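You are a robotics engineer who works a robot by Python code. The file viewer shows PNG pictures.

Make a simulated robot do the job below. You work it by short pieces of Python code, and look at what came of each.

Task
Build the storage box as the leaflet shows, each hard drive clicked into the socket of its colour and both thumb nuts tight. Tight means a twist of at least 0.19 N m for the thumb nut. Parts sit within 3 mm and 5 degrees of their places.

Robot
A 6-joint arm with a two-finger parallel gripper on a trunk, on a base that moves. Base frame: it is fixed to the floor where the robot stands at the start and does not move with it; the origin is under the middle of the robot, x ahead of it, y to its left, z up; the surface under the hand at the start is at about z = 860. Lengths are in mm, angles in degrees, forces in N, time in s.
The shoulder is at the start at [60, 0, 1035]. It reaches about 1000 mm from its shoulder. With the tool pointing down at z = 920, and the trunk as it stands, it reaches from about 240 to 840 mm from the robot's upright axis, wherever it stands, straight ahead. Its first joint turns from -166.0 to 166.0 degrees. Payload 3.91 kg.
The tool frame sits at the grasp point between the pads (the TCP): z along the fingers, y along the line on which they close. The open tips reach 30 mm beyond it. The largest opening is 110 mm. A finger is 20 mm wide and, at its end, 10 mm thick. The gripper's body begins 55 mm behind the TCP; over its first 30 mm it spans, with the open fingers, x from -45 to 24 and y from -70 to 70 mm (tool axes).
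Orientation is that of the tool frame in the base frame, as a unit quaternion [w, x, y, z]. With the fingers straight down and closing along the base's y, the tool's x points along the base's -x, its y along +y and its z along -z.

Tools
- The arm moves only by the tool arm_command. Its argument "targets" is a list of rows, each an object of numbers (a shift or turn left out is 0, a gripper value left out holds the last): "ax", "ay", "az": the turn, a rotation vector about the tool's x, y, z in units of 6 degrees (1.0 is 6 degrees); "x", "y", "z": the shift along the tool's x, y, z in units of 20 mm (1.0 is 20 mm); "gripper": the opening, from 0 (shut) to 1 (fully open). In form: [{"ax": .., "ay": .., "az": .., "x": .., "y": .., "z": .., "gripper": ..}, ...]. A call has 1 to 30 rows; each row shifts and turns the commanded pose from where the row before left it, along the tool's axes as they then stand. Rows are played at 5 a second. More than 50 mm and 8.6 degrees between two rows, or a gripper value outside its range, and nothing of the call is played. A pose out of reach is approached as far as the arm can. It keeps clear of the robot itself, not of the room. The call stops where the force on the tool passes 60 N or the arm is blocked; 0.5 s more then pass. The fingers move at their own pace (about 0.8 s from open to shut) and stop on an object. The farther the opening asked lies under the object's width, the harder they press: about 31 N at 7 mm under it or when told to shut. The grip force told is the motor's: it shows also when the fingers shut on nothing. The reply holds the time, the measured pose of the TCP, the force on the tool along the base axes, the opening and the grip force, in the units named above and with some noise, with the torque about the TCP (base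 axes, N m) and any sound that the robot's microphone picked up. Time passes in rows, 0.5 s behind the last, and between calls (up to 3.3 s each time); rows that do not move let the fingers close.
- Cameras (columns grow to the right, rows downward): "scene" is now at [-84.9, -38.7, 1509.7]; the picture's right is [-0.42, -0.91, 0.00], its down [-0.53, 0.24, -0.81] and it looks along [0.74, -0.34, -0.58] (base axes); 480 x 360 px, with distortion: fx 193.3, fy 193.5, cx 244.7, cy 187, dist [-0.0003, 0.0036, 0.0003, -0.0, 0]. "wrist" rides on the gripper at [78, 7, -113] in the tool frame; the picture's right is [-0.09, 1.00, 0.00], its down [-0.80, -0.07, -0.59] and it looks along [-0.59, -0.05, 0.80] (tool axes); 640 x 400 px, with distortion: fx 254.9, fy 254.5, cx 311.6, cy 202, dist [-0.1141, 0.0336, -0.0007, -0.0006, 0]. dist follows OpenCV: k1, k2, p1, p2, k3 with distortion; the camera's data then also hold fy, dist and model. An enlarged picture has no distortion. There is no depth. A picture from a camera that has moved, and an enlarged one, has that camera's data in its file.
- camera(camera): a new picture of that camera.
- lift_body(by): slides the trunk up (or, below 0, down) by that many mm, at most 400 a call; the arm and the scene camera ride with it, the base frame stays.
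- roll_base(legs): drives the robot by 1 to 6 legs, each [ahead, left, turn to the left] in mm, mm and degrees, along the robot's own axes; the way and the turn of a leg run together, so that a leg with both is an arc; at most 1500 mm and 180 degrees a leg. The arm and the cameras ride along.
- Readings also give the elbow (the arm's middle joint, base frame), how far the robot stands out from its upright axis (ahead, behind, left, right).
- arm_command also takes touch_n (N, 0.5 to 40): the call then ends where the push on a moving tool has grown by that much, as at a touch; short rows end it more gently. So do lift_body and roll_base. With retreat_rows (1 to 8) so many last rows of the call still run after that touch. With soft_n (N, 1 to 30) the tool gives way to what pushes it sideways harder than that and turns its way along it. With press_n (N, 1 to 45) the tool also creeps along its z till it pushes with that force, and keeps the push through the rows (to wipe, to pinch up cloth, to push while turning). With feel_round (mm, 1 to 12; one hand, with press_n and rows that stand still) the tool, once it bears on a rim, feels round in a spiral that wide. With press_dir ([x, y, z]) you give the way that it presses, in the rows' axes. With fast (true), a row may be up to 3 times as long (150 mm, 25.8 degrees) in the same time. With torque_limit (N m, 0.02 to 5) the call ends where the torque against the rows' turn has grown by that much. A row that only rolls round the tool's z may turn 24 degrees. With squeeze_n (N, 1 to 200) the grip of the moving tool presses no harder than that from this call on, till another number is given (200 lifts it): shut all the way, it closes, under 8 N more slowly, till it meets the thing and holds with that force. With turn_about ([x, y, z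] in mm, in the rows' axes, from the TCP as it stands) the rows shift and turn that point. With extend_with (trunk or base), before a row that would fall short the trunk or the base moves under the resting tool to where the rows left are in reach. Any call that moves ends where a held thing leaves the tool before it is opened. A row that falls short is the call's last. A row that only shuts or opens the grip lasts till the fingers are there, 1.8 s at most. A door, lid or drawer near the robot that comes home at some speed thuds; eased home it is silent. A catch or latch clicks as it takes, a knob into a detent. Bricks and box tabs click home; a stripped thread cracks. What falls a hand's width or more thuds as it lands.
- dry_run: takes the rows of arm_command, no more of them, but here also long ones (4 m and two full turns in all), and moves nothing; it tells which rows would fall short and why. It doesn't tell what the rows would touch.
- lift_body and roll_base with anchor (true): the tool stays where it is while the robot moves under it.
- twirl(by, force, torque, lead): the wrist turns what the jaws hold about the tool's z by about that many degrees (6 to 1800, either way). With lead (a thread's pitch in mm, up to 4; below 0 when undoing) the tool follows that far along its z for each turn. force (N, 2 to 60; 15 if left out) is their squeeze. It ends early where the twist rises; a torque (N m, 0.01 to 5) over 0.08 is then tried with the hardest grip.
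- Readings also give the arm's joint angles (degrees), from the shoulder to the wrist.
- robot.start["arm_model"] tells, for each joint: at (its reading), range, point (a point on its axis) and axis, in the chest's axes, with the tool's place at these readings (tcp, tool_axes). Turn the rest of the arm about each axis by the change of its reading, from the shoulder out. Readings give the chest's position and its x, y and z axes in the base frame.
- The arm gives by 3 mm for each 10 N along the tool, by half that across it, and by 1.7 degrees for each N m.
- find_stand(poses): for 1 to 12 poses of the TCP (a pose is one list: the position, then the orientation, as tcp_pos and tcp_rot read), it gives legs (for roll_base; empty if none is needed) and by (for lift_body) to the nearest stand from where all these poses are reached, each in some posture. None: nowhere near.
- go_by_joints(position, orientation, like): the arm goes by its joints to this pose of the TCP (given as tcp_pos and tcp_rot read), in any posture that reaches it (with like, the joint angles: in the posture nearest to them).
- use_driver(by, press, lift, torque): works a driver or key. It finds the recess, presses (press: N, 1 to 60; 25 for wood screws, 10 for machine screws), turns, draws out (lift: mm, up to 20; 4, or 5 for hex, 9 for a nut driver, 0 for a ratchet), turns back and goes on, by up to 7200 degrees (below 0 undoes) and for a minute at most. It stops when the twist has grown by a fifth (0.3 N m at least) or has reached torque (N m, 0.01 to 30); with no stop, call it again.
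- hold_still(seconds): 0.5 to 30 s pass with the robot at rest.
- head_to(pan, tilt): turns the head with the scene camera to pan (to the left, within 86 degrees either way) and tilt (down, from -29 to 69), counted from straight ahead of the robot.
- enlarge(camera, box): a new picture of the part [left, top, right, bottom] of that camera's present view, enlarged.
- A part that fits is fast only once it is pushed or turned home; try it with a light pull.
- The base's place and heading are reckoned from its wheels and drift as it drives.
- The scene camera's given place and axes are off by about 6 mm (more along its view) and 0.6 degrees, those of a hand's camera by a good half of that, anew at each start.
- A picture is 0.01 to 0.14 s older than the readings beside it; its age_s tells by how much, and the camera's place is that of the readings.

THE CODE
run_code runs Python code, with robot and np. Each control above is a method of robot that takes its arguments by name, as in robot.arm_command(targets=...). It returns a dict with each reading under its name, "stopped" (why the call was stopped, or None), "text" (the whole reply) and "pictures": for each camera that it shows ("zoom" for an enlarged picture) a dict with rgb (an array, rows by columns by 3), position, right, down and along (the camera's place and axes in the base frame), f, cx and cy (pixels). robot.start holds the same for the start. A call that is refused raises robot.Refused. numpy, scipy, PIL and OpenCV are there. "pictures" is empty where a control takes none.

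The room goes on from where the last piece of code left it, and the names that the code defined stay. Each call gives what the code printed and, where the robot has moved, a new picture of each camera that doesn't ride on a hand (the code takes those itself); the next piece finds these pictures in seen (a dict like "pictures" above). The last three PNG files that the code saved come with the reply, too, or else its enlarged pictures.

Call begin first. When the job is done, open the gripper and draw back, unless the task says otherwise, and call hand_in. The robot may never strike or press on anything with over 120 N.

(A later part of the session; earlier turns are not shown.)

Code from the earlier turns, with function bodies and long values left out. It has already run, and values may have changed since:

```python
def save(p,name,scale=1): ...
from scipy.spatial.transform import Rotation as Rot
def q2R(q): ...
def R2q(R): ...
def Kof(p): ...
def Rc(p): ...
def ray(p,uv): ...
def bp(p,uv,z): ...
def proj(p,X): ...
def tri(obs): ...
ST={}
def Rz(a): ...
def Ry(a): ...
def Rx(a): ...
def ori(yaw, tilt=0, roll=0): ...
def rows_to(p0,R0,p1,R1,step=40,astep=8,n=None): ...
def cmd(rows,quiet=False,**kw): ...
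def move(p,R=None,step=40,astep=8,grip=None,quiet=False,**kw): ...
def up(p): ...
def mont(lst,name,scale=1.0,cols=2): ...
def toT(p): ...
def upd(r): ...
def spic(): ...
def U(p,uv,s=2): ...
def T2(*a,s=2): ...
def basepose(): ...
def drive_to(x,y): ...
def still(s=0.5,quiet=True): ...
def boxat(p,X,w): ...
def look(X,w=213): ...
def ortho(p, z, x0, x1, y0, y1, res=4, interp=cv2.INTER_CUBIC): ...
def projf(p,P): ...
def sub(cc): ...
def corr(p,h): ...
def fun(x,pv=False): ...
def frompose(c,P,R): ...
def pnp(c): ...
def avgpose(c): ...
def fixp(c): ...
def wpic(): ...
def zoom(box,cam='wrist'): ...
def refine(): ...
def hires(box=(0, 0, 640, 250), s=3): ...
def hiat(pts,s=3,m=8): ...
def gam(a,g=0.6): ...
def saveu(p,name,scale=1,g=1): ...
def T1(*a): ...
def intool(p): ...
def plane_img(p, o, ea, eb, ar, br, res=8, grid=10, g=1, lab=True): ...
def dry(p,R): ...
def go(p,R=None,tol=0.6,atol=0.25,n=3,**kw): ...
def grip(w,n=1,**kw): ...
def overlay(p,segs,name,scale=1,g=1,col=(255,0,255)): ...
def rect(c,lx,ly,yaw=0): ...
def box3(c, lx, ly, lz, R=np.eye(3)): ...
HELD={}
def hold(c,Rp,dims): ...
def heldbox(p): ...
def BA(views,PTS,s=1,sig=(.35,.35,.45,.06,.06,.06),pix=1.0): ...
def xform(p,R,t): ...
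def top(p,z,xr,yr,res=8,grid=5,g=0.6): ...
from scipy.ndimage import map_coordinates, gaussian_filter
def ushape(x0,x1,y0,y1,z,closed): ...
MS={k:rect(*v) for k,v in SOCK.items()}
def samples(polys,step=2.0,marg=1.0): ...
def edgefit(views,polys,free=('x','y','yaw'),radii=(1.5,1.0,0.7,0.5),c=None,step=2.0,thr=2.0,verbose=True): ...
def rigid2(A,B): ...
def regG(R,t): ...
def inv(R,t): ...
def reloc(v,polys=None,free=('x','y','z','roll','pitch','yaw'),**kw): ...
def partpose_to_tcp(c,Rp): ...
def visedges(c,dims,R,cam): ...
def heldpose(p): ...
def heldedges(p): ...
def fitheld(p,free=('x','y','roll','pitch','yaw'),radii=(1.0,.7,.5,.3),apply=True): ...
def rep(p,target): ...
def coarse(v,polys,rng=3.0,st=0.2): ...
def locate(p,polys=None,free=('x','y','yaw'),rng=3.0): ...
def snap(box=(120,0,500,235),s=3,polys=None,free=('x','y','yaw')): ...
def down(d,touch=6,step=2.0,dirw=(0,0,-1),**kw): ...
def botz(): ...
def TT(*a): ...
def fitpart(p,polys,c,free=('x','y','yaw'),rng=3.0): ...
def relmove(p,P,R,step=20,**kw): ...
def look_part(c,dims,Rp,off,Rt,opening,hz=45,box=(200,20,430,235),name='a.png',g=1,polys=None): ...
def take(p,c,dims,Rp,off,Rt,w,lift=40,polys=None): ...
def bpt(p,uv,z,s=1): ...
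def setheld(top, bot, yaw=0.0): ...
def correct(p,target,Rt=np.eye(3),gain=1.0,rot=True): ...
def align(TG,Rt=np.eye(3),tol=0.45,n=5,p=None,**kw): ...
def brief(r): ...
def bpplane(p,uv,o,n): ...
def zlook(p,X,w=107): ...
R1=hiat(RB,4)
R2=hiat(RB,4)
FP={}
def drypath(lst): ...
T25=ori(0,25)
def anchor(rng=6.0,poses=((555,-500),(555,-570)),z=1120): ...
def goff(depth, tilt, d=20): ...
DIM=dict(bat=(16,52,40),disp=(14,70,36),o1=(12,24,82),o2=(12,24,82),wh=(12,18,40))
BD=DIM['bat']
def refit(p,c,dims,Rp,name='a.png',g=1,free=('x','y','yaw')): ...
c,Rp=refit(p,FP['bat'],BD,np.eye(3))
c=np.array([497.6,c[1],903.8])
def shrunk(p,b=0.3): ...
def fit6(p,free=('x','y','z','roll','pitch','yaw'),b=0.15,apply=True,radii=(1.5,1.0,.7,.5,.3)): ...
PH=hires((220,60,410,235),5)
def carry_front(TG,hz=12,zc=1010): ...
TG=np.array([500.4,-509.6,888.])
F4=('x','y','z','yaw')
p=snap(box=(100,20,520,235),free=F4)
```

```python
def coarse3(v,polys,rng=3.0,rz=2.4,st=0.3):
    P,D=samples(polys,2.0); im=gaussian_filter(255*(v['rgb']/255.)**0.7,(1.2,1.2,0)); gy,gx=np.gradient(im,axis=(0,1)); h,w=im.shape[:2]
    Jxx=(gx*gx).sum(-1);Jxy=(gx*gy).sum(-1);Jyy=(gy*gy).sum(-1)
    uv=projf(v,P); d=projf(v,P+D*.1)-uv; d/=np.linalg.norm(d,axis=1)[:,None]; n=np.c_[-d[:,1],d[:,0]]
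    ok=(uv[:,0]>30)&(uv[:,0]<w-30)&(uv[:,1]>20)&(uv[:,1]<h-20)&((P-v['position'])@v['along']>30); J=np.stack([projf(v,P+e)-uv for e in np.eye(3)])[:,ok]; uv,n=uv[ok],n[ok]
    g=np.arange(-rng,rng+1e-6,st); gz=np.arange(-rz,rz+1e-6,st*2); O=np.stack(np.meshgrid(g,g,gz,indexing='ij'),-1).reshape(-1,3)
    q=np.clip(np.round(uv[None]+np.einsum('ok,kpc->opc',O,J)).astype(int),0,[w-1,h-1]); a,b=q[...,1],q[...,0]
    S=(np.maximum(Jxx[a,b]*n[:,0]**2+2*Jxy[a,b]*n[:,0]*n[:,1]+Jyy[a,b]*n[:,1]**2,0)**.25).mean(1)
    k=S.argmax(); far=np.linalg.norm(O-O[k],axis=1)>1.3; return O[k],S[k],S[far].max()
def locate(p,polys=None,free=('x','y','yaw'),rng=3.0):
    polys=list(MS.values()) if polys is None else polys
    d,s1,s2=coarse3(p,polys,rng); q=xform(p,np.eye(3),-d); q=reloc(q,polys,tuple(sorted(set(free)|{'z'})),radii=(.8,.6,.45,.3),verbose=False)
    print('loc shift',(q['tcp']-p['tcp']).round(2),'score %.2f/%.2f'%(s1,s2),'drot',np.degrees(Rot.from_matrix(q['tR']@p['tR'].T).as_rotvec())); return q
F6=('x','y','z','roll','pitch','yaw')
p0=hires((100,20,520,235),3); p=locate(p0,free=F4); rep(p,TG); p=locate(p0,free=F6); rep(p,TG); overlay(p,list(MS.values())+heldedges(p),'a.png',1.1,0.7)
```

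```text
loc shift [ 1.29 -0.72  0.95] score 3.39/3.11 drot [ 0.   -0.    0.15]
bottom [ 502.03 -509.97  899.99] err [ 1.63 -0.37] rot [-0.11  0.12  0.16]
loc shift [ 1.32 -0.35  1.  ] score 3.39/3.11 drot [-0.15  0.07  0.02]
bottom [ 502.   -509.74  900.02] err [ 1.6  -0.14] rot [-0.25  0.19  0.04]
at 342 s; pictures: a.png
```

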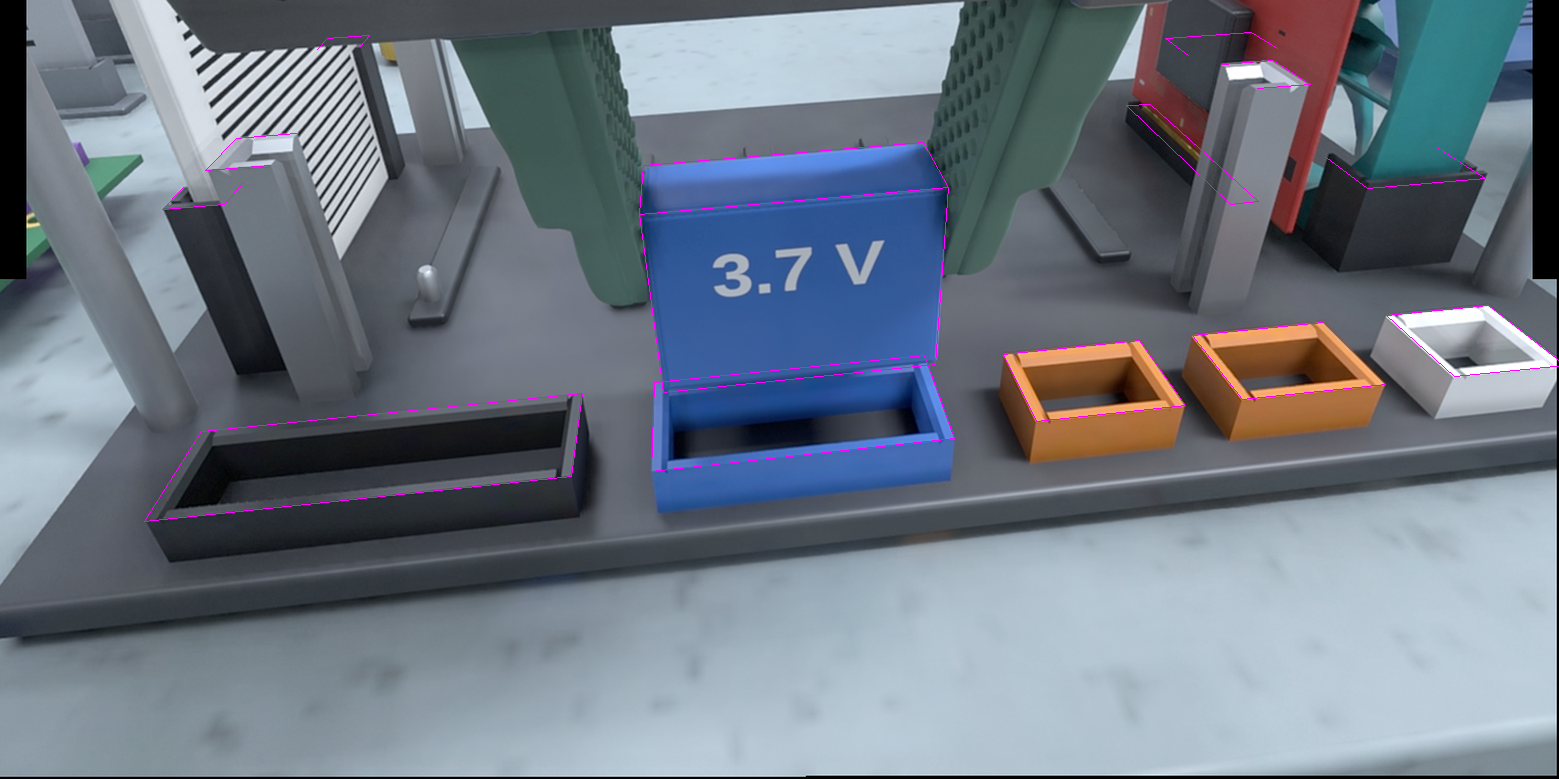

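```python
KW=dict(box=(100,20,520,235),free=F6)
p=align(TG,p=p,**KW)
r=down(22,touch=8,step=1.5); print(botz())
p=snap(**KW); rep(p,TG); overlay(p,list(MS.values())+heldedges(p),'a.png',1.0,0.7)
```

```text
loc shift [1.05 1.09 0.22] score 3.45/3.17 drot [-0.15 -0.06 -0.03]
bottom [ 500.27 -509.11  888.34] err [-0.13  0.49] rot [-0.35  0.11 -0.02]
loc shift [ 0.12  0.07 -0.18] score 3.14/2.97 drot [-0.22 -0.08  0.06]
bottom [ 500.33 -510.02  887.83] err [-0.07 -0.42] rot [-0.26  0.09  0.03]
t 346.4 p [ 491.9 -509.9  925.4] yaw -1.0 z [ 438.  -16. -899.] F [ 1.1 -0.7 -1.9] T [-0.02 -0.03 -0.02] w 51.0 30.5 stopped in row 12: the force on the tool changed by as much as was ask 
[ 500.17 -509.47  875.93]
loc shift [ 1.37 -0.05  1.08] score 3.51/3.17 drot [-0.16  0.18 -0.13]
bottom [ 501.11 -509.46  876.82] err [0.71 0.14] rot [-0.31 -0.28 -0.01]
at 346 s; pictures: scene, a.png
```

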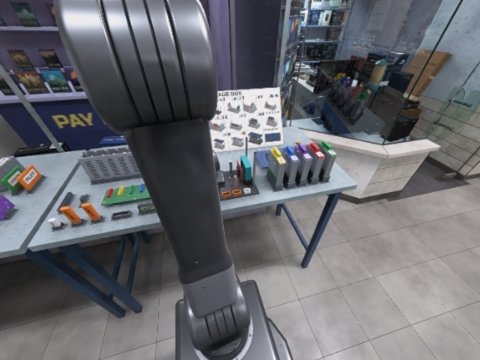

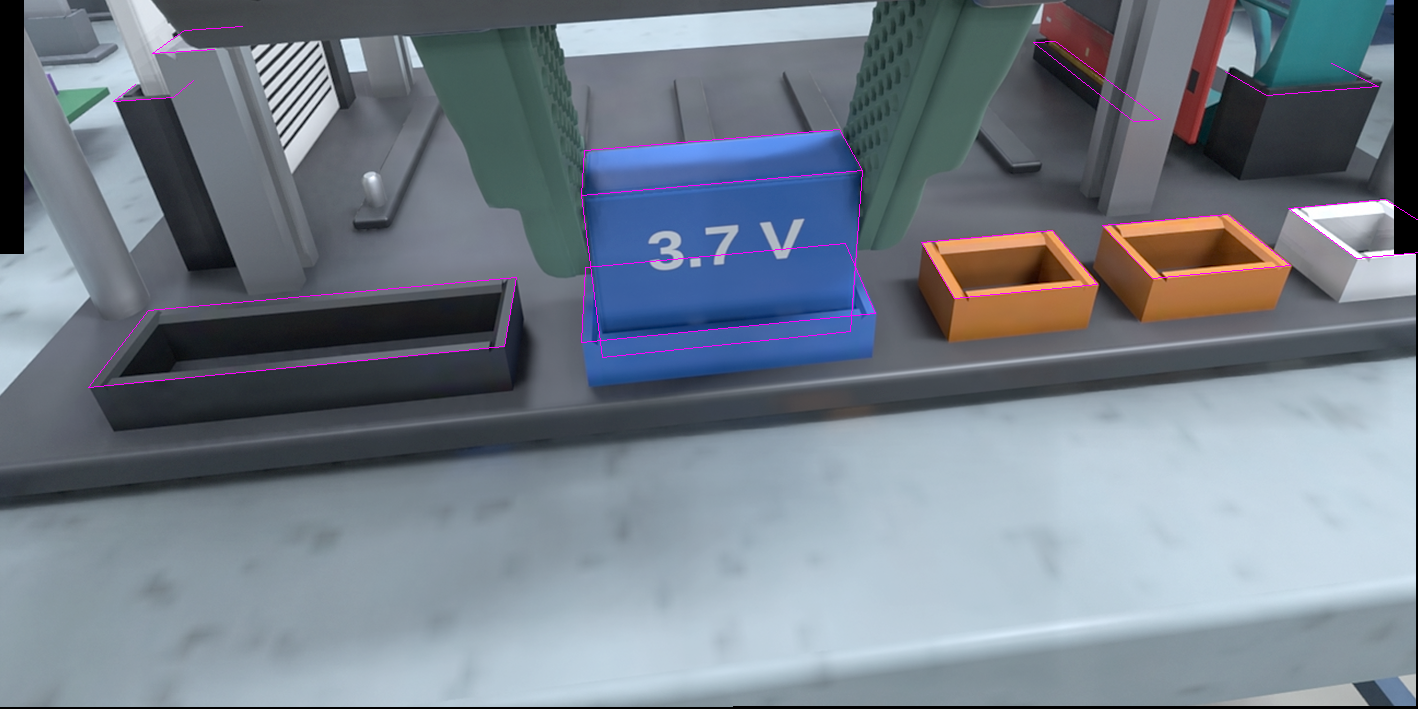

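```python
r=down(13,touch=22,step=1); print(botz())
p=snap(**KW); rep(p,TG); overlay(p,list(MS.values())+heldedges(p),'a.png',1.0,0.7)
```

```text
t 349.9 p [ 491.3 -510.3  921.7] yaw -0.8 z [ 439.   -8. -899.] F [-1.5 -0.9  1.2] T [0.1  0.04 0.06] w 51.0 31.8 stopped in row 13: the force on the tool changed by as much as was ask ['heard: snap']
[ 500.13 -509.56  872.5 ]
loc shift [1.13 0.11 0.17] score 3.36/3.22 drot [-0.2   0.15 -0.07]
bottom [ 501.13 -509.48  872.62] err [0.73 0.12] rot [ 0.07 -0.43  0.02]
at 350 s; pictures: scene, a.png
```

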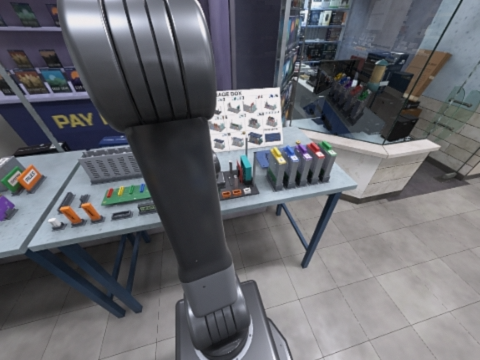

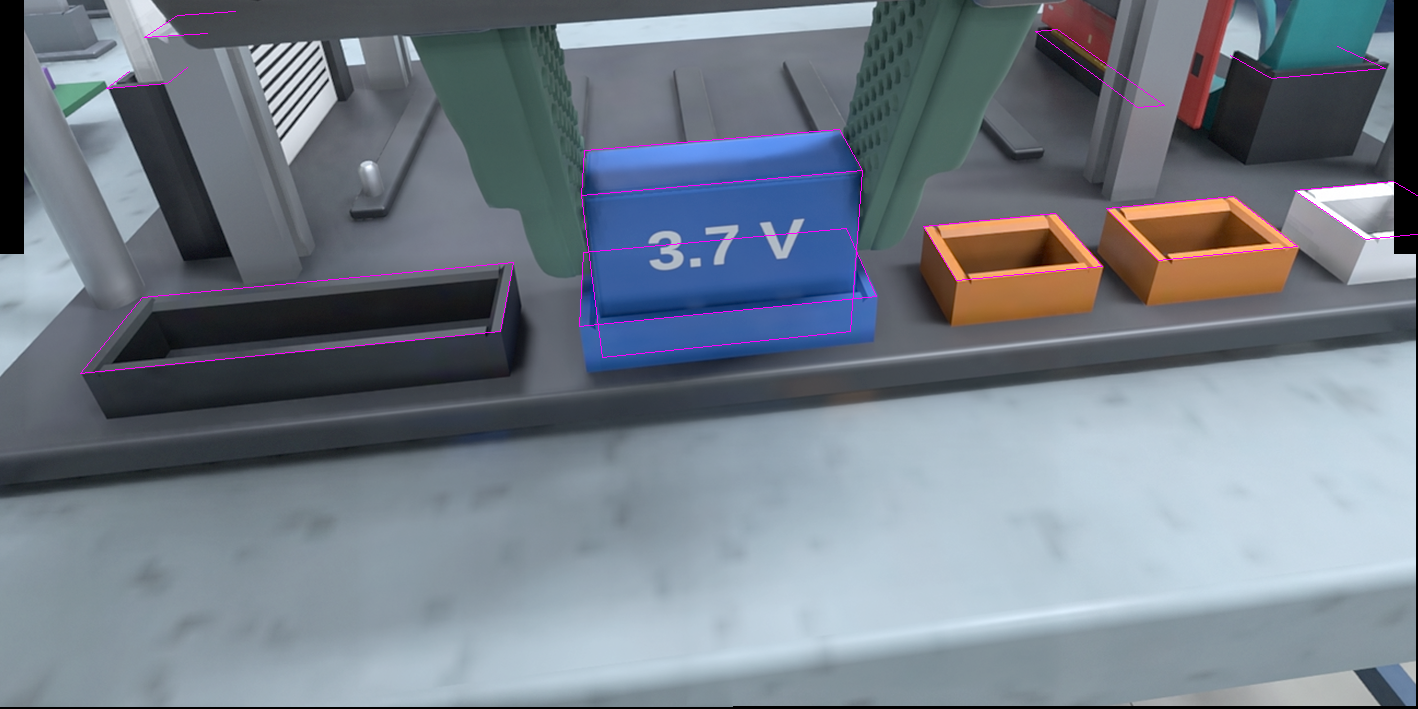

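```python
def release(w,zc=1010):
    grip(w,n=2); down(35,touch=6,step=5,dirw=(0,0,1)); move([475,ST['p'][1],zc],T25,quiet=True)
def hover_front(n,depth,opening):
    d=DIM[n]; c0=FP[n]+[0,0,-0.7]; off=goff(depth,25); Pg=c0+off
    move([475,c0[1],1010],T25,quiet=True,grip=opening); go(Pg+[0,0,38],T25,tol=1,atol=.4)
    p=hires((190,20,440,235),3); c,Rp=refit(p,c0,d,np.eye(3),g=0.7); c[0]=(c[0]+2*c0[0])/3
    return p,c,Rp,off
release(64)
p,c,Rp,off=hover_front('disp',7,88)
```

```text
t 350.6 p [ 490.8 -509.9  921.6] yaw -1.0 z [ 429.  -16. -903.] F [ 0.6  0.5 -0.5] T [ 0.01 -0.02 -0.01] w 64.0 0.0  ['mean force: [-0.05, -0.8, 0.18]']
t 352.4 p [ 491.7 -509.4  954.4] yaw -1.0 z [ 429.  -16. -903.] F [ 0.9  0.  -0.3] T [-0.   -0.   -0.01] w 64.0 0.1  
t 358.3 p [ 488.2 -282.7  949.2] yaw -0.1 z [ 427.    0. -904.] F [-0.4 -0.8 -0.8] T [-0.03 -0.02 -0.01] w 88.1 0.1  
fit {'x': -0.03, 'y': 0.04, 'yaw': -0.48} n 125 / 134 med 0.08
coarse [ 0.8 -1.   0. ] 5.44 4.15
part [ 498.72 -282.33  899.73] [ 0.    0.   -0.48]
at 358 s; pictures: scene, a.png
```

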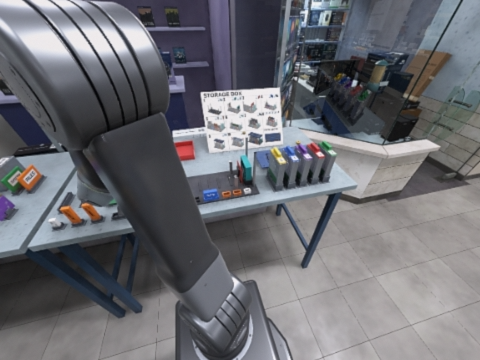

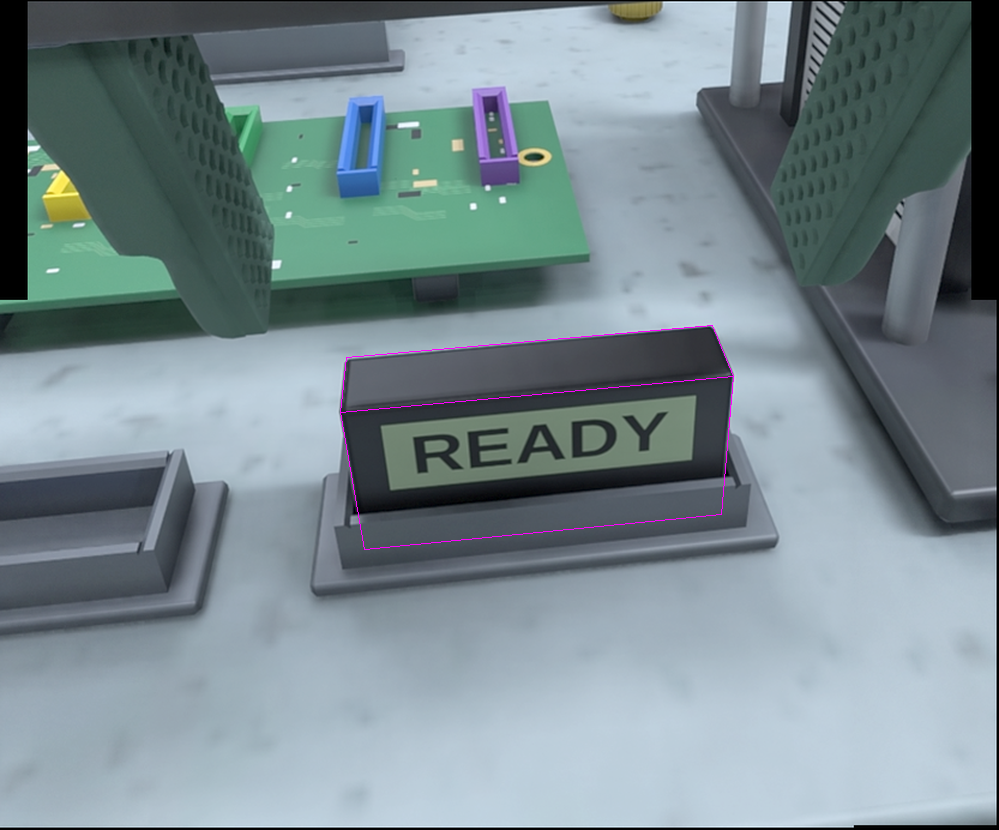

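```python
def pick_front(n,p,c,Rp,off):
    d=DIM[n]; take(p,c,d,Rp,off,T25,d[1],lift=30); still()
    PH=hires((200,40,430,235),4.5); fit6(PH,('x','y','roll','pitch','yaw')); fit6(PH,apply=False); overlay(PH,heldedges(PH),'b.png',1.0,0.7); return PH
PH=pick_front('disp',p,c,Rp,off)
TG=np.array([500.4,-426.75,888.])
carry_front(TG)
p=snap(**KW); rep(p,TG); overlay(p,list(MS.values())+heldedges(p),'a.png',1.0,0.7)
```

```text
t 360.3 p [ 490.8 -282.   910.5] yaw -0.1 z [ 427.   -1. -904.] F [ 0.6 -0.7 -0.1] T [0. 0. 0.] w 88.1 0.1  
t 361.9 p [ 490.2 -281.8  910.1] yaw 0.0 z [ 423.    1. -906.] F [0.8 0.5 1.8] T [0.04 0.   0.01] w 68.7 31.0  ['mean force: [0.12, -0.09, 0.88]']
held [-3.37 -0.38 12.33]
t 364.0 p [ 490.3 -281.5  939.6] yaw 0.0 z [ 423.    1. -906.] F [ 0.3 -0.3 -1. ] T [ 0.01 -0.01 -0.01] w 68.7 31.0  
fit {'x': 0.49, 'y': 0.63, 'roll': 0.92, 'pitch': -1.43, 'yaw': 1.38} n 269 / 303 med 0.05
fit {'x': 1.32, 'y': -0.1, 'z': -1.1, 'roll': -1.64, 'pitch': 1.06, 'yaw': -1.65} n 297 / 303 med 0.06
t 368.9 p [ 492.4 -426.6  945.9] yaw -0.9 z [ 401.  -20. -916.] F [ 0.2 -0.6 -0.7] T [-0.02  0.04 -0.01] w 68.7 30.8  
[-20.3, 14.1, 0.0, 114.5, -18.5, 30.9, 35.9]
loc shift [ 0.79 -0.43  0.51] score 2.96/2.79 drot [-0.16  0.03 -0.06]
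bottom [ 501.37 -427.46  900.44] err [ 0.97 -0.71] rot [-0.12 -0.03  0.05]
at 369 s; pictures: scene, b.png, a.png
```

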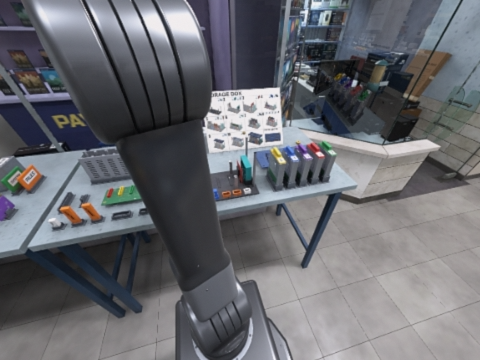

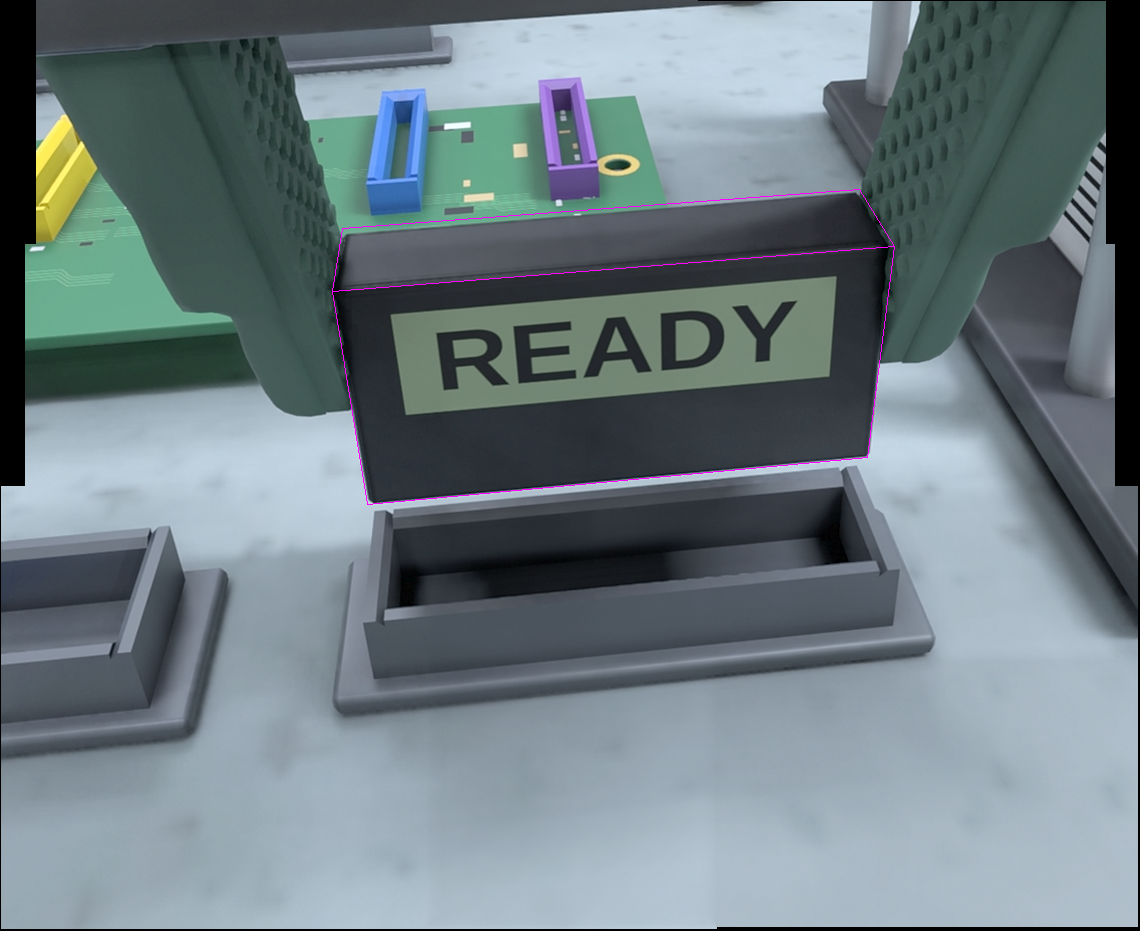

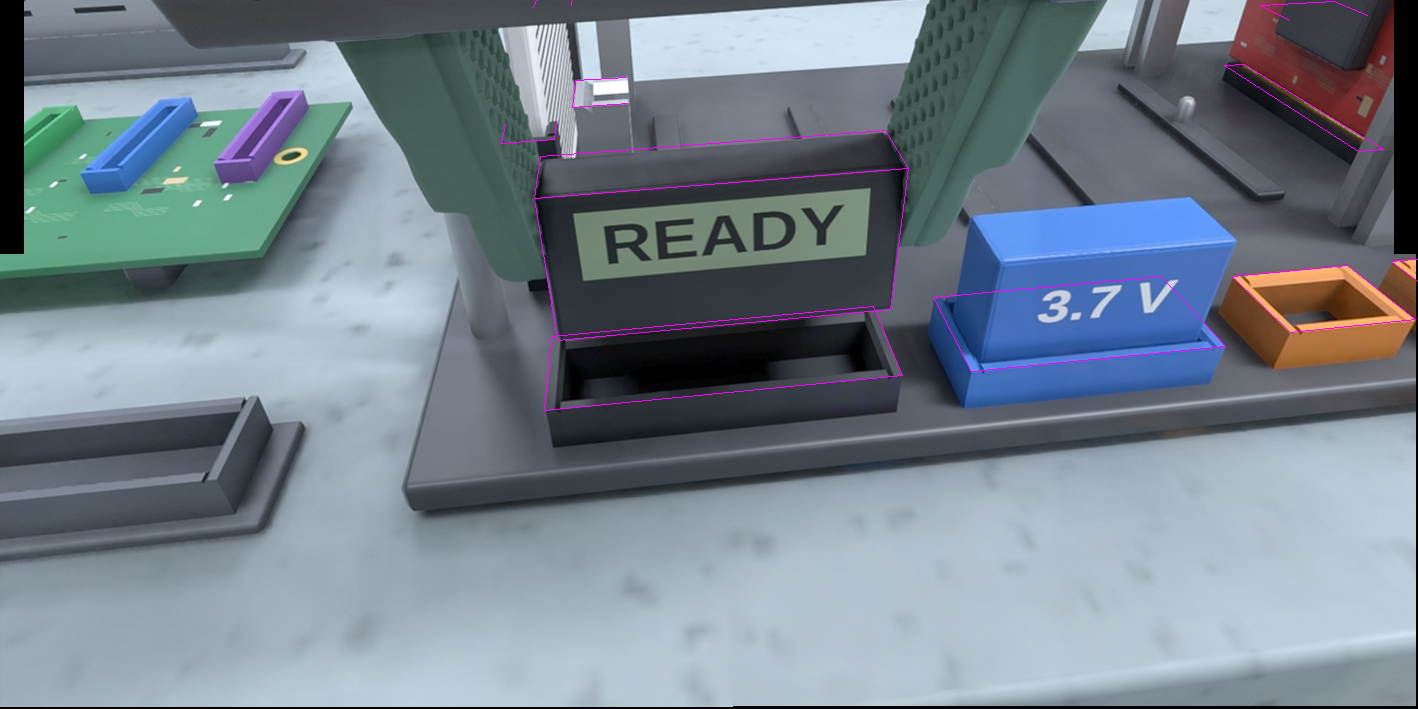

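```python
def rbox_edges(c,dims,R,cam,r=0.8,crease=True):
    h=np.array(dims,float)/2; ctr=np.array(c)-R[:,2]*dims[2]/2; cl=R.T@(cam-ctr); E=[]
    for ax in range(3):
        a,b=[i for i in range(3) if i!=ax]
        for sa in (-1,1):
            for sb in (-1,1):
                va,vb=cl[a]*sa>h[a],cl[b]*sb>h[b]
                if not(va or vb) or (va and vb and not crease): continue
                p=np.zeros(3); p[a]=sa*(h[a]-r); p[b]=sb*(h[b]-r); n=np.zeros(3)
                if va and vb: n[a],n[b]=sa*.707,sb*.707
                else:
                    v=cl-p; n[a],n[b]=-v[b],v[a]; n/=np.linalg.norm(n)
                    if n[a]*sa+n[b]*sb<0: n=-n
                p=p+r*n; q=p.copy(); p[ax]=-h[ax]+r; q[ax]=h[ax]-r; E.append([ctr+R@p,ctr+R@q])
    return E
def fitR(p,free=('x','y','z'),r=0.8,apply=True,radii=(1.5,1.0,.7,.5,.3),crease=False):
    c,Rp=heldpose(p); cc=c-Rp[:,2]*HELD['dims'][2]/2
    R,t,x=edgefit([p],rbox_edges(c,HELD['dims'],Rp,p['position'],r,crease),free,radii=radii,c=cc,step=1.0)
    if apply: HELD['c']=p['tR'].T@(R@c+t-p['tcp']); HELD['R']=p['tR'].T@R@Rp
def square(tilt=25): HELD['R']=ori(0,tilt).T
HELD['c']=np.array([-3.37,0.2,12.33]); square()
for r_ in (0.5,0.8,1.2): fitR(PH,r=r_,apply=False)
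fitR(PH,('x','y','z','roll','yaw'),apply=False)
fitR(PH); print(HELD['c']); overlay(PH,rbox_edges(heldpose(PH)[0],HELD['dims'],heldpose(PH)[1],PH['position']),'b.png',1.2,0.7)
rep(p,TG)
```

```text
fit {'x': 2.54, 'y': -0.4, 'z': -1.73} n 227 / 231 med 0.03
fit {'x': 1.66, 'y': -0.14, 'z': -1.06} n 224 / 228 med 0.04
fit {'x': 0.61, 'y': 0.11, 'z': -0.26} n 222 / 222 med 0.04
fit {'x': 1.59, 'y': -0.07, 'z': -1.01, 'roll': -0.49, 'yaw': -0.51} n 224 / 228 med 0.04
fit {'x': 1.66, 'y': -0.14, 'z': -1.06} n 224 / 228 med 0.04
[-4.42  0.06 13.99]
bottom [ 502.08 -427.97  899.36] err [ 1.68 -1.22] rot [-1.02  1.37 -0.92]
at 369 s; pictures: b.png
```

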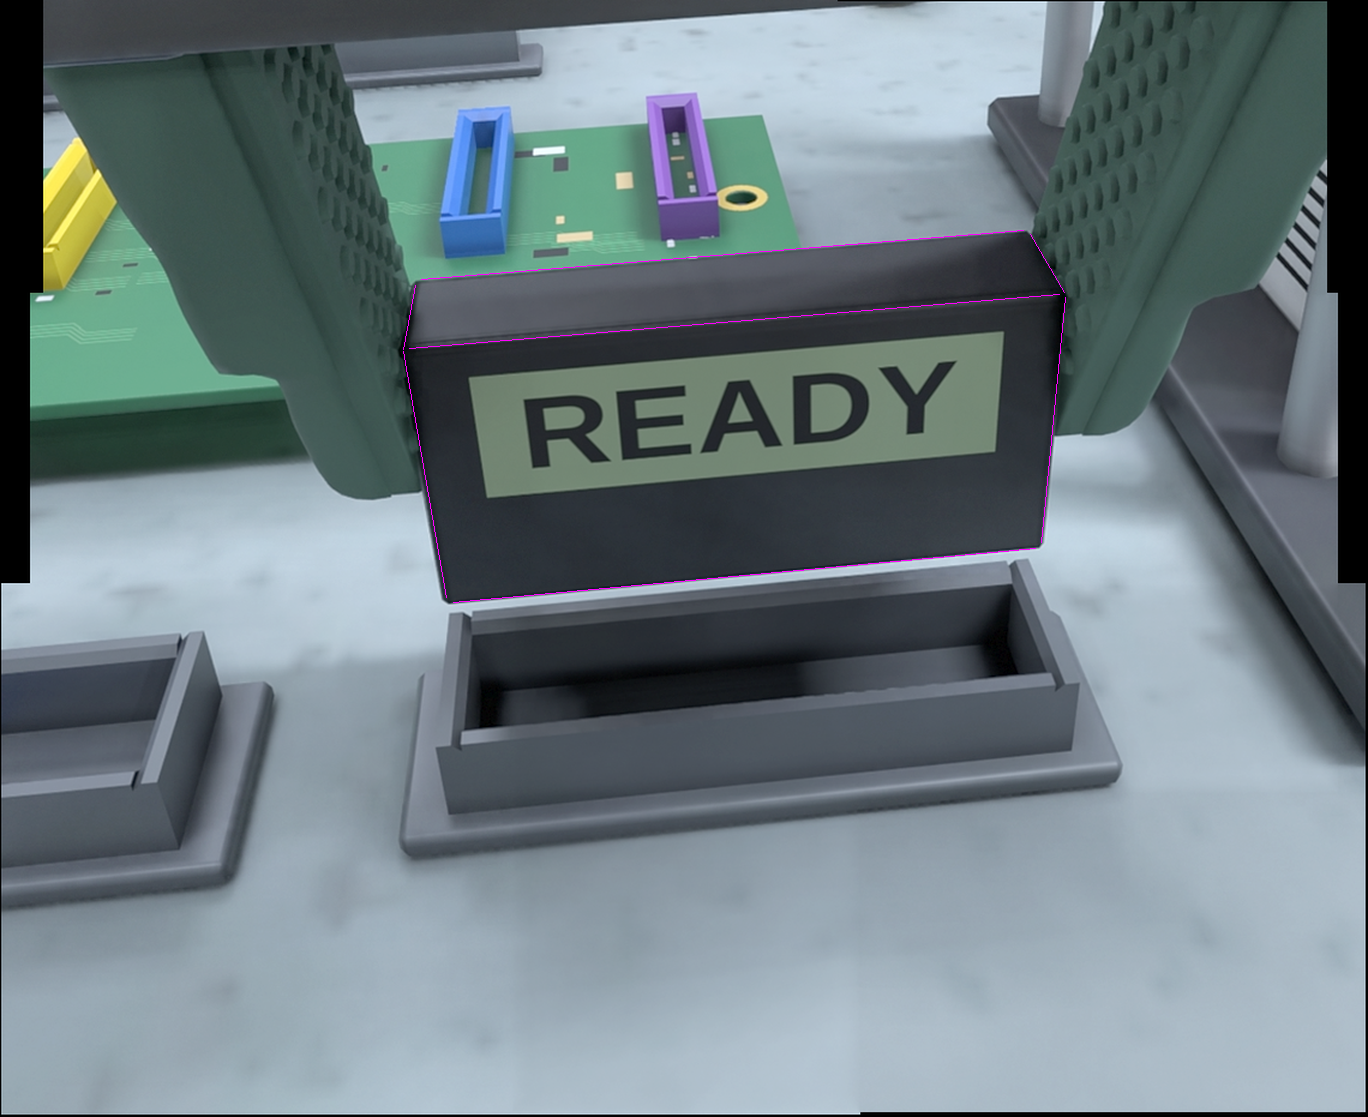

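```python
HELD['c']=np.array([-3.37,0.2,12.33]); square(); fitR(PH,('x','y'),r=1.2); print(HELD['c'])
def insert_front(TG,p,push=24):
    p=align(TG,p=p,**KW)
    r=down(20,touch=8,step=1.5); b=botz(); print(b)
    if b[2]<881:
        r=down(15,touch=push,step=1); print(botz())
    p=snap(**KW); rep(p,TG); overlay(p,list(MS.values())+heldedges(p),'a.png',1.0,0.7); return p
p=insert_front(TG,p)
```

```text
fit {'x': 0.29, 'y': 0.19} n 217 / 222 med 0.06
[-3.64  0.39 12.45]
loc shift [ 1.25 -0.06  0.17] score 2.93/2.82 drot [-0.12  0.21 -0.05]
bottom [ 499.9  -426.15  888.35] err [-0.5  0.6] rot [ 0.17  0.27 -0.2 ]
loc shift [ 0.1  -0.23  1.  ] score 2.87/2.78 drot [-0.15  0.17  0.02]
bottom [ 500.61 -427.23  887.78] err [ 0.21 -0.48] rot [ 0.2   0.26 -0.14]
loc shift [-2.11 -0.4   0.96] score 2.85/2.80 drot [ 0.01 -0.1   0.17]
bottom [ 497.65 -426.71  888.89] err [-2.75  0.04] rot [ 0.37 -0.09  0.05]
loc shift [ 1.01  0.67 -0.09] score 2.94/2.85 drot [-0.15  0.25 -0.09]
bottom [ 501.6  -426.27  886.91] err [1.2  0.48] rot [ 0.13  0.25 -0.13]
loc shift [ 1.17 -0.1   0.13] score 2.91/2.90 drot [-0.17  0.22 -0.02]
bottom [ 500.77 -425.8   888.45] err [0.37 0.95] rot [ 0.16  0.24 -0.12]
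t 376.0 p [ 491.  -425.6  918.1] yaw -0.2 z [ 420.   -0. -908.] F [-0.2 -0.3  1.1] T [-0.15  0.1  -0.03] w 68.7 31.1 stopped in row 14: the force on the tool changed by as much as was ask ['heard: snap']
[ 499.73 -425.4   872.56]
t 378.8 p [ 490.8 -425.7  917.9] yaw -0.2 z [ 429.    1. -903.] F [-1.1 -0.9  0.2] T [-0.05  0.02  0.02] w 68.7 31.2 stopped in row 11: the force on the tool changed by as much as was ask 
[ 499.68 -425.55  871.87]
loc shift [ 1.34 -0.76  1.31] score 2.90/2.81 drot [-0.21  0.31  0.06]
bottom [ 500.77 -426.65  872.96] err [0.37 0.1 ] rot [-0.05 -0.14 -0.07]
at 379 s; pictures: scene, a.png
```

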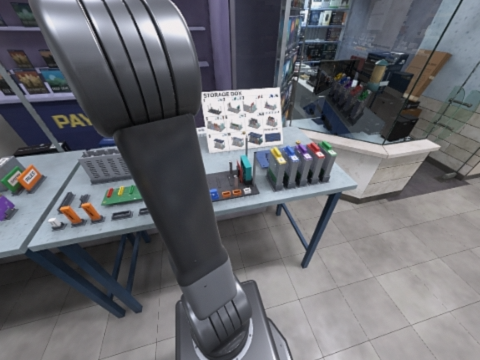

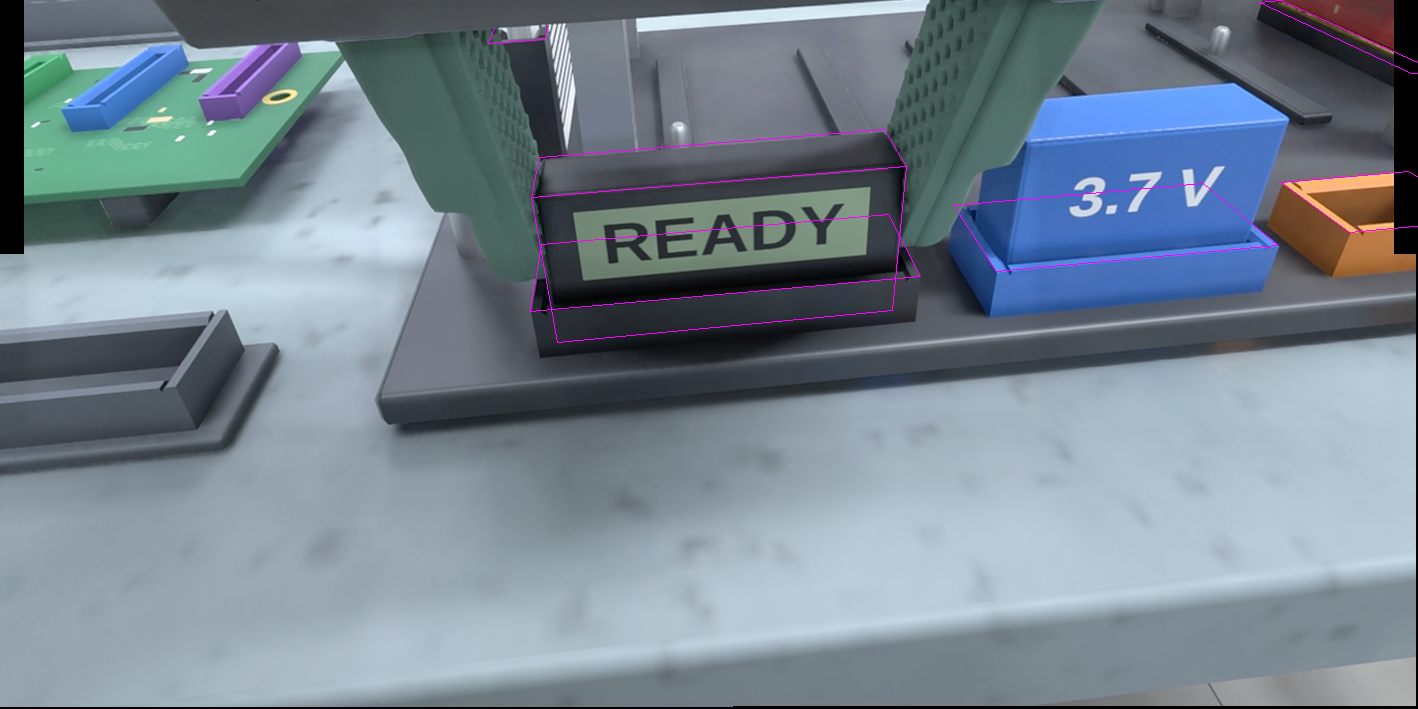

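```python
release(79)
def snapT(**kw):
    p=hires((100,20,520,235),3); p=xform(p,np.eye(3),np.array([0.9,0,0.5])); return locate(p,free=F6,rng=1.8)
snapV=snap
def snap(**kw): return snapT() if kw.get('free')==F6 and kw.get('box')==(100,20,520,235) else snapV(**kw)
def pick_front(n,p,c,Rp,off):
    d=DIM[n]; take(p,c,d,Rp,off,T25,d[1],lift=30); still(); square(); HELD['c'][1]=0.25
    PH=hires((230,10,400,235),5); fitR(PH,('x','y','pitch'),r=1.0,apply=False); fitR(PH,('x','y'),r=1.0); print(HELD['c']); overlay(PH,heldedges(PH),'b.png',0.9,0.9); return PH
p,c,Rp,off=hover_front('wh',9,36)
```

```text
t 379.8 p [ 491.4 -425.6  917.8] yaw -0.2 z [ 423.    2. -906.] F [-0.7 -0.1 -0.1] T [-0.01  0.01  0.01] w 79.0 0.0  ['mean force: [-0.75, -0.22, -0.05]']
t 381.6 p [ 491.3 -426.9  951.6] yaw -0.2 z [ 423.    2. -906.] F [ 0.9 -0.6 -0.8] T [0.   0.   0.01] w 79.0 0.1  
t 387.5 p [489.8  18.2 950.3] yaw 0.1 z [ 425.    4. -905.] F [-0.2  0.4  0.2] T [-0.01 -0.03 -0.  ] w 36.3 0.0  
fit {'x': -0.02, 'y': -0.09, 'yaw': 0.5} n 74 / 78 med 0.09
coarse [-2.  0.  0.] 3.96 3.87
part [496.18  18.04 903.89] [0.  0.  0.5]
at 387 s; pictures: scene, a.png
```

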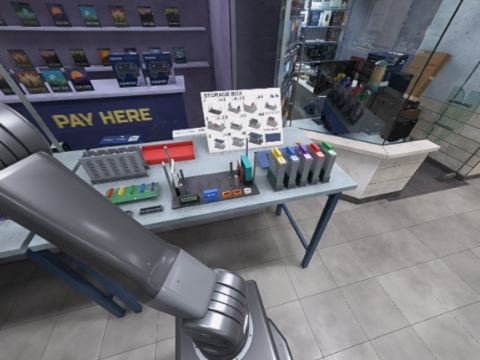

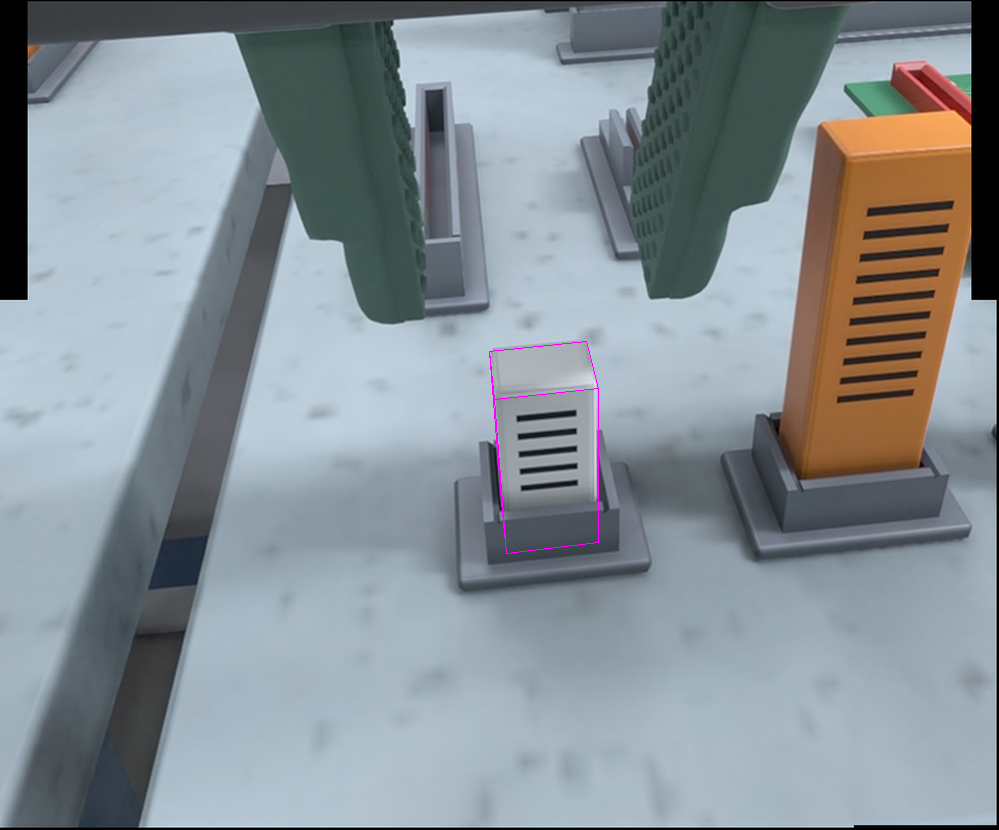

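```python
c[0]=497.8; PH=pick_front('wh',p,c,np.eye(3),off)
TG=np.array([500.4,-657.35,888.])
carry_front(TG,zc=1030)
p=snap(**KW); rep(p,TG); overlay(p,list(MS.values())+heldedges(p),'a.png',1.0,0.7)
```

```text
t 389.3 p [490.5  19.8 914.3] yaw -0.0 z [ 425.    3. -905.] F [0.  0.7 0.5] T [-0.02  0.   -0.02] w 36.3 0.0  
t 390.4 p [491.   18.5 913.7] yaw 0.0 z [ 423.    1. -906.] F [0.8 0.6 0.6] T [0.01 0.04 0.04] w 17.0 31.3  ['mean force: [-0.12, -0.06, 0.15]']
held [-2.18 -0.15 12.41]
t 392.4 p [490.5  18.7 944.7] yaw 0.0 z [ 423.    1. -906.] F [ 0.2 -0.7  0.5] T [ 0.02 -0.   -0.02] w 17.0 31.2  
fit {'x': 1.28, 'y': 0.05, 'pitch': 0.26} n 117 / 124 med 0.05
fit {'x': 1.24, 'y': 0.05} n 116 / 124 med 0.05
[-3.3   0.29 12.94]
t 401.0 p [ 491.9 -657.   950.6] yaw 0.2 z [ 421.    1. -907.] F [-0.1  1.1 -0.8] T [ 0.03 -0.01  0.  ] w 17.0 31.3  
[20.0, 17.5, 0.0, 103.4, 13.6, 36.3, -28.8]
loc shift [ 0.75 -0.01 -0.03] score 3.47/3.20 drot [ 0.01  0.15 -0.  ]
bottom [ 501.78 -656.78  900.73] err [1.38 0.57] rot [-0.01  0.28  0.25]
at 401 s; pictures: scene, b.png, a.png
```

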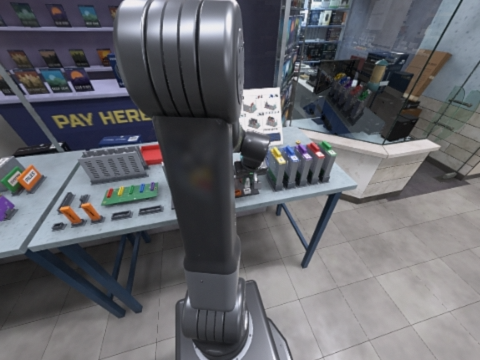

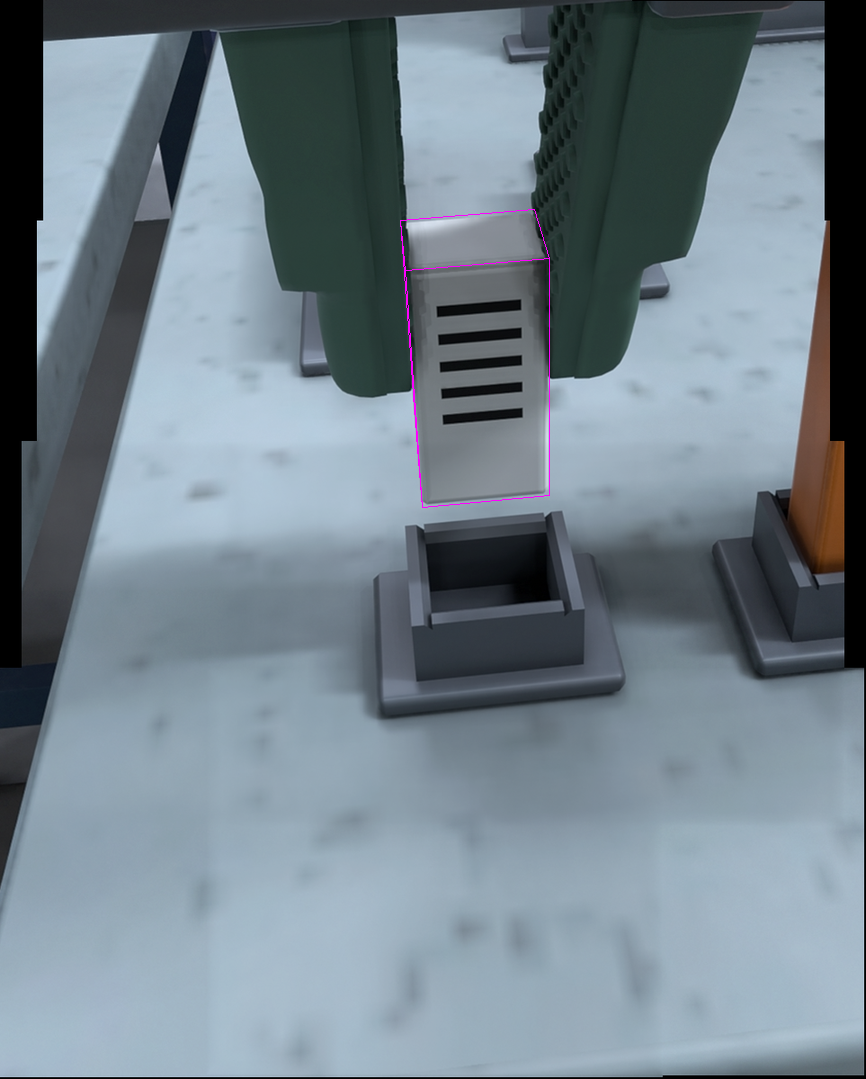

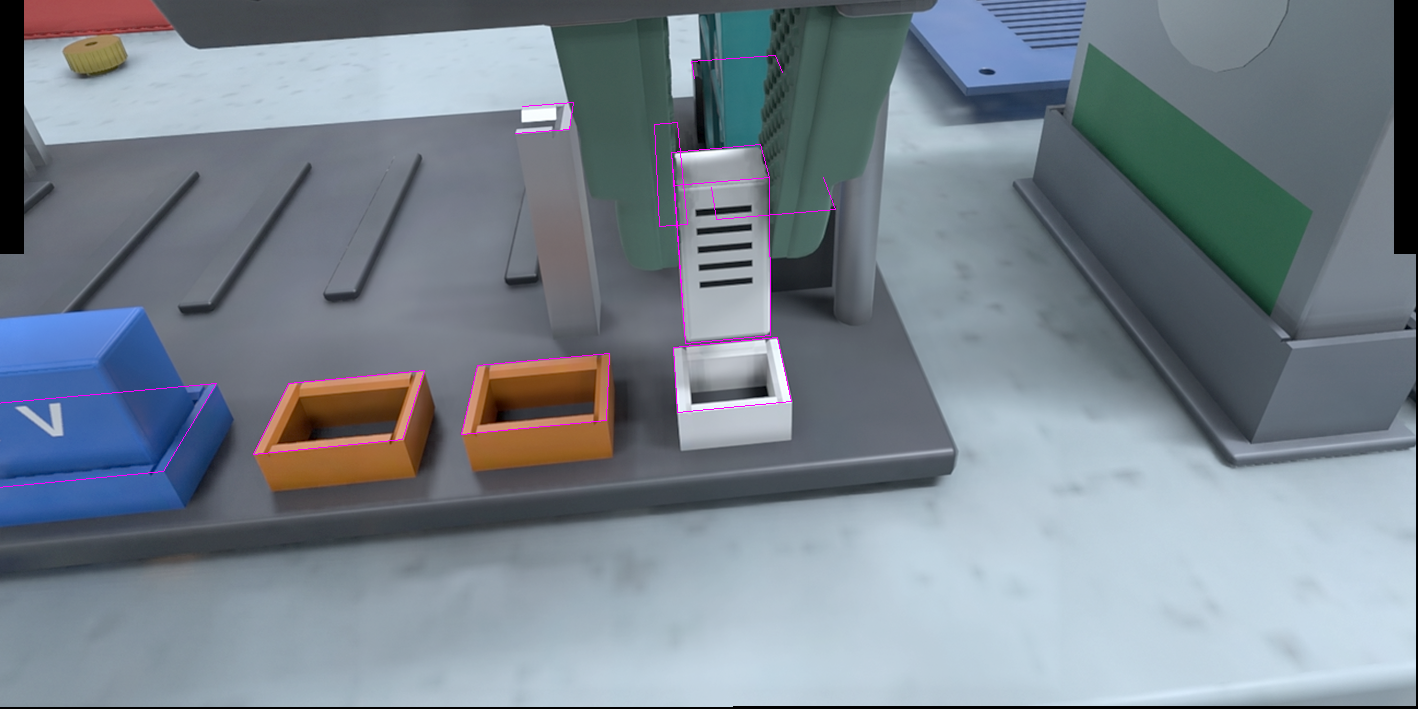

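```python
TG=np.array([500.7,-657.35,888.])
p=insert_front(TG,p)
```

```text
loc shift [-0.34 -0.18 -0.02] score 3.18/2.94 drot [-0.21  0.09 -0.09]
bottom [ 500.04 -657.5   889.12] err [-0.66 -0.15] rot [-0.19  0.2   0.08]
loc shift [-0.03  0.08 -0.07] score 3.17/2.82 drot [-0.03  0.23  0.08]
bottom [ 501.95 -657.21  887.19] err [1.25 0.14] rot [-0.02  0.4   0.25]
loc shift [ 0.25  0.58 -0.31] score 3.16/2.90 drot [0.02 0.18 0.07]
bottom [ 500.23 -657.19  888.27] err [-0.47  0.16] rot [-0.02  0.35  0.24]
loc shift [ 0.25  0.47 -0.18] score 3.24/2.91 drot [0.07 0.23 0.1 ]
bottom [ 500.55 -657.66  887.88] err [-0.15 -0.31] rot [0.03 0.4  0.28]
t 406.2 p [ 492.7 -658.1  925.5] yaw 0.2 z [ 425.    2. -905.] F [ 1.7  0.9 -0.2] T [ 0.02 -0.07  0.02] w 17.0 31.0 stopped in row 11: the force on the tool changed by as much as was ask 
[ 500.89 -657.83  875.47]
t 409.4 p [ 491.  -657.8  921.7] yaw 0.2 z [ 439.    0. -899.] F [ 0.8  2.  23.2] T [ 0.09 -0.19  0.03] w 17.0 30.9  ['heard: snap']
[ 500.77 -656.94  871.29]
loc shift [-0.07 -0.87  0.57] score 3.11/2.75 drot [-0.04  0.28  0.12]
bottom [ 501.57 -657.51  872.2 ] err [ 0.87 -0.16] rot [-0.1  -0.79  0.33]
at 409 s; pictures: scene, a.png
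```

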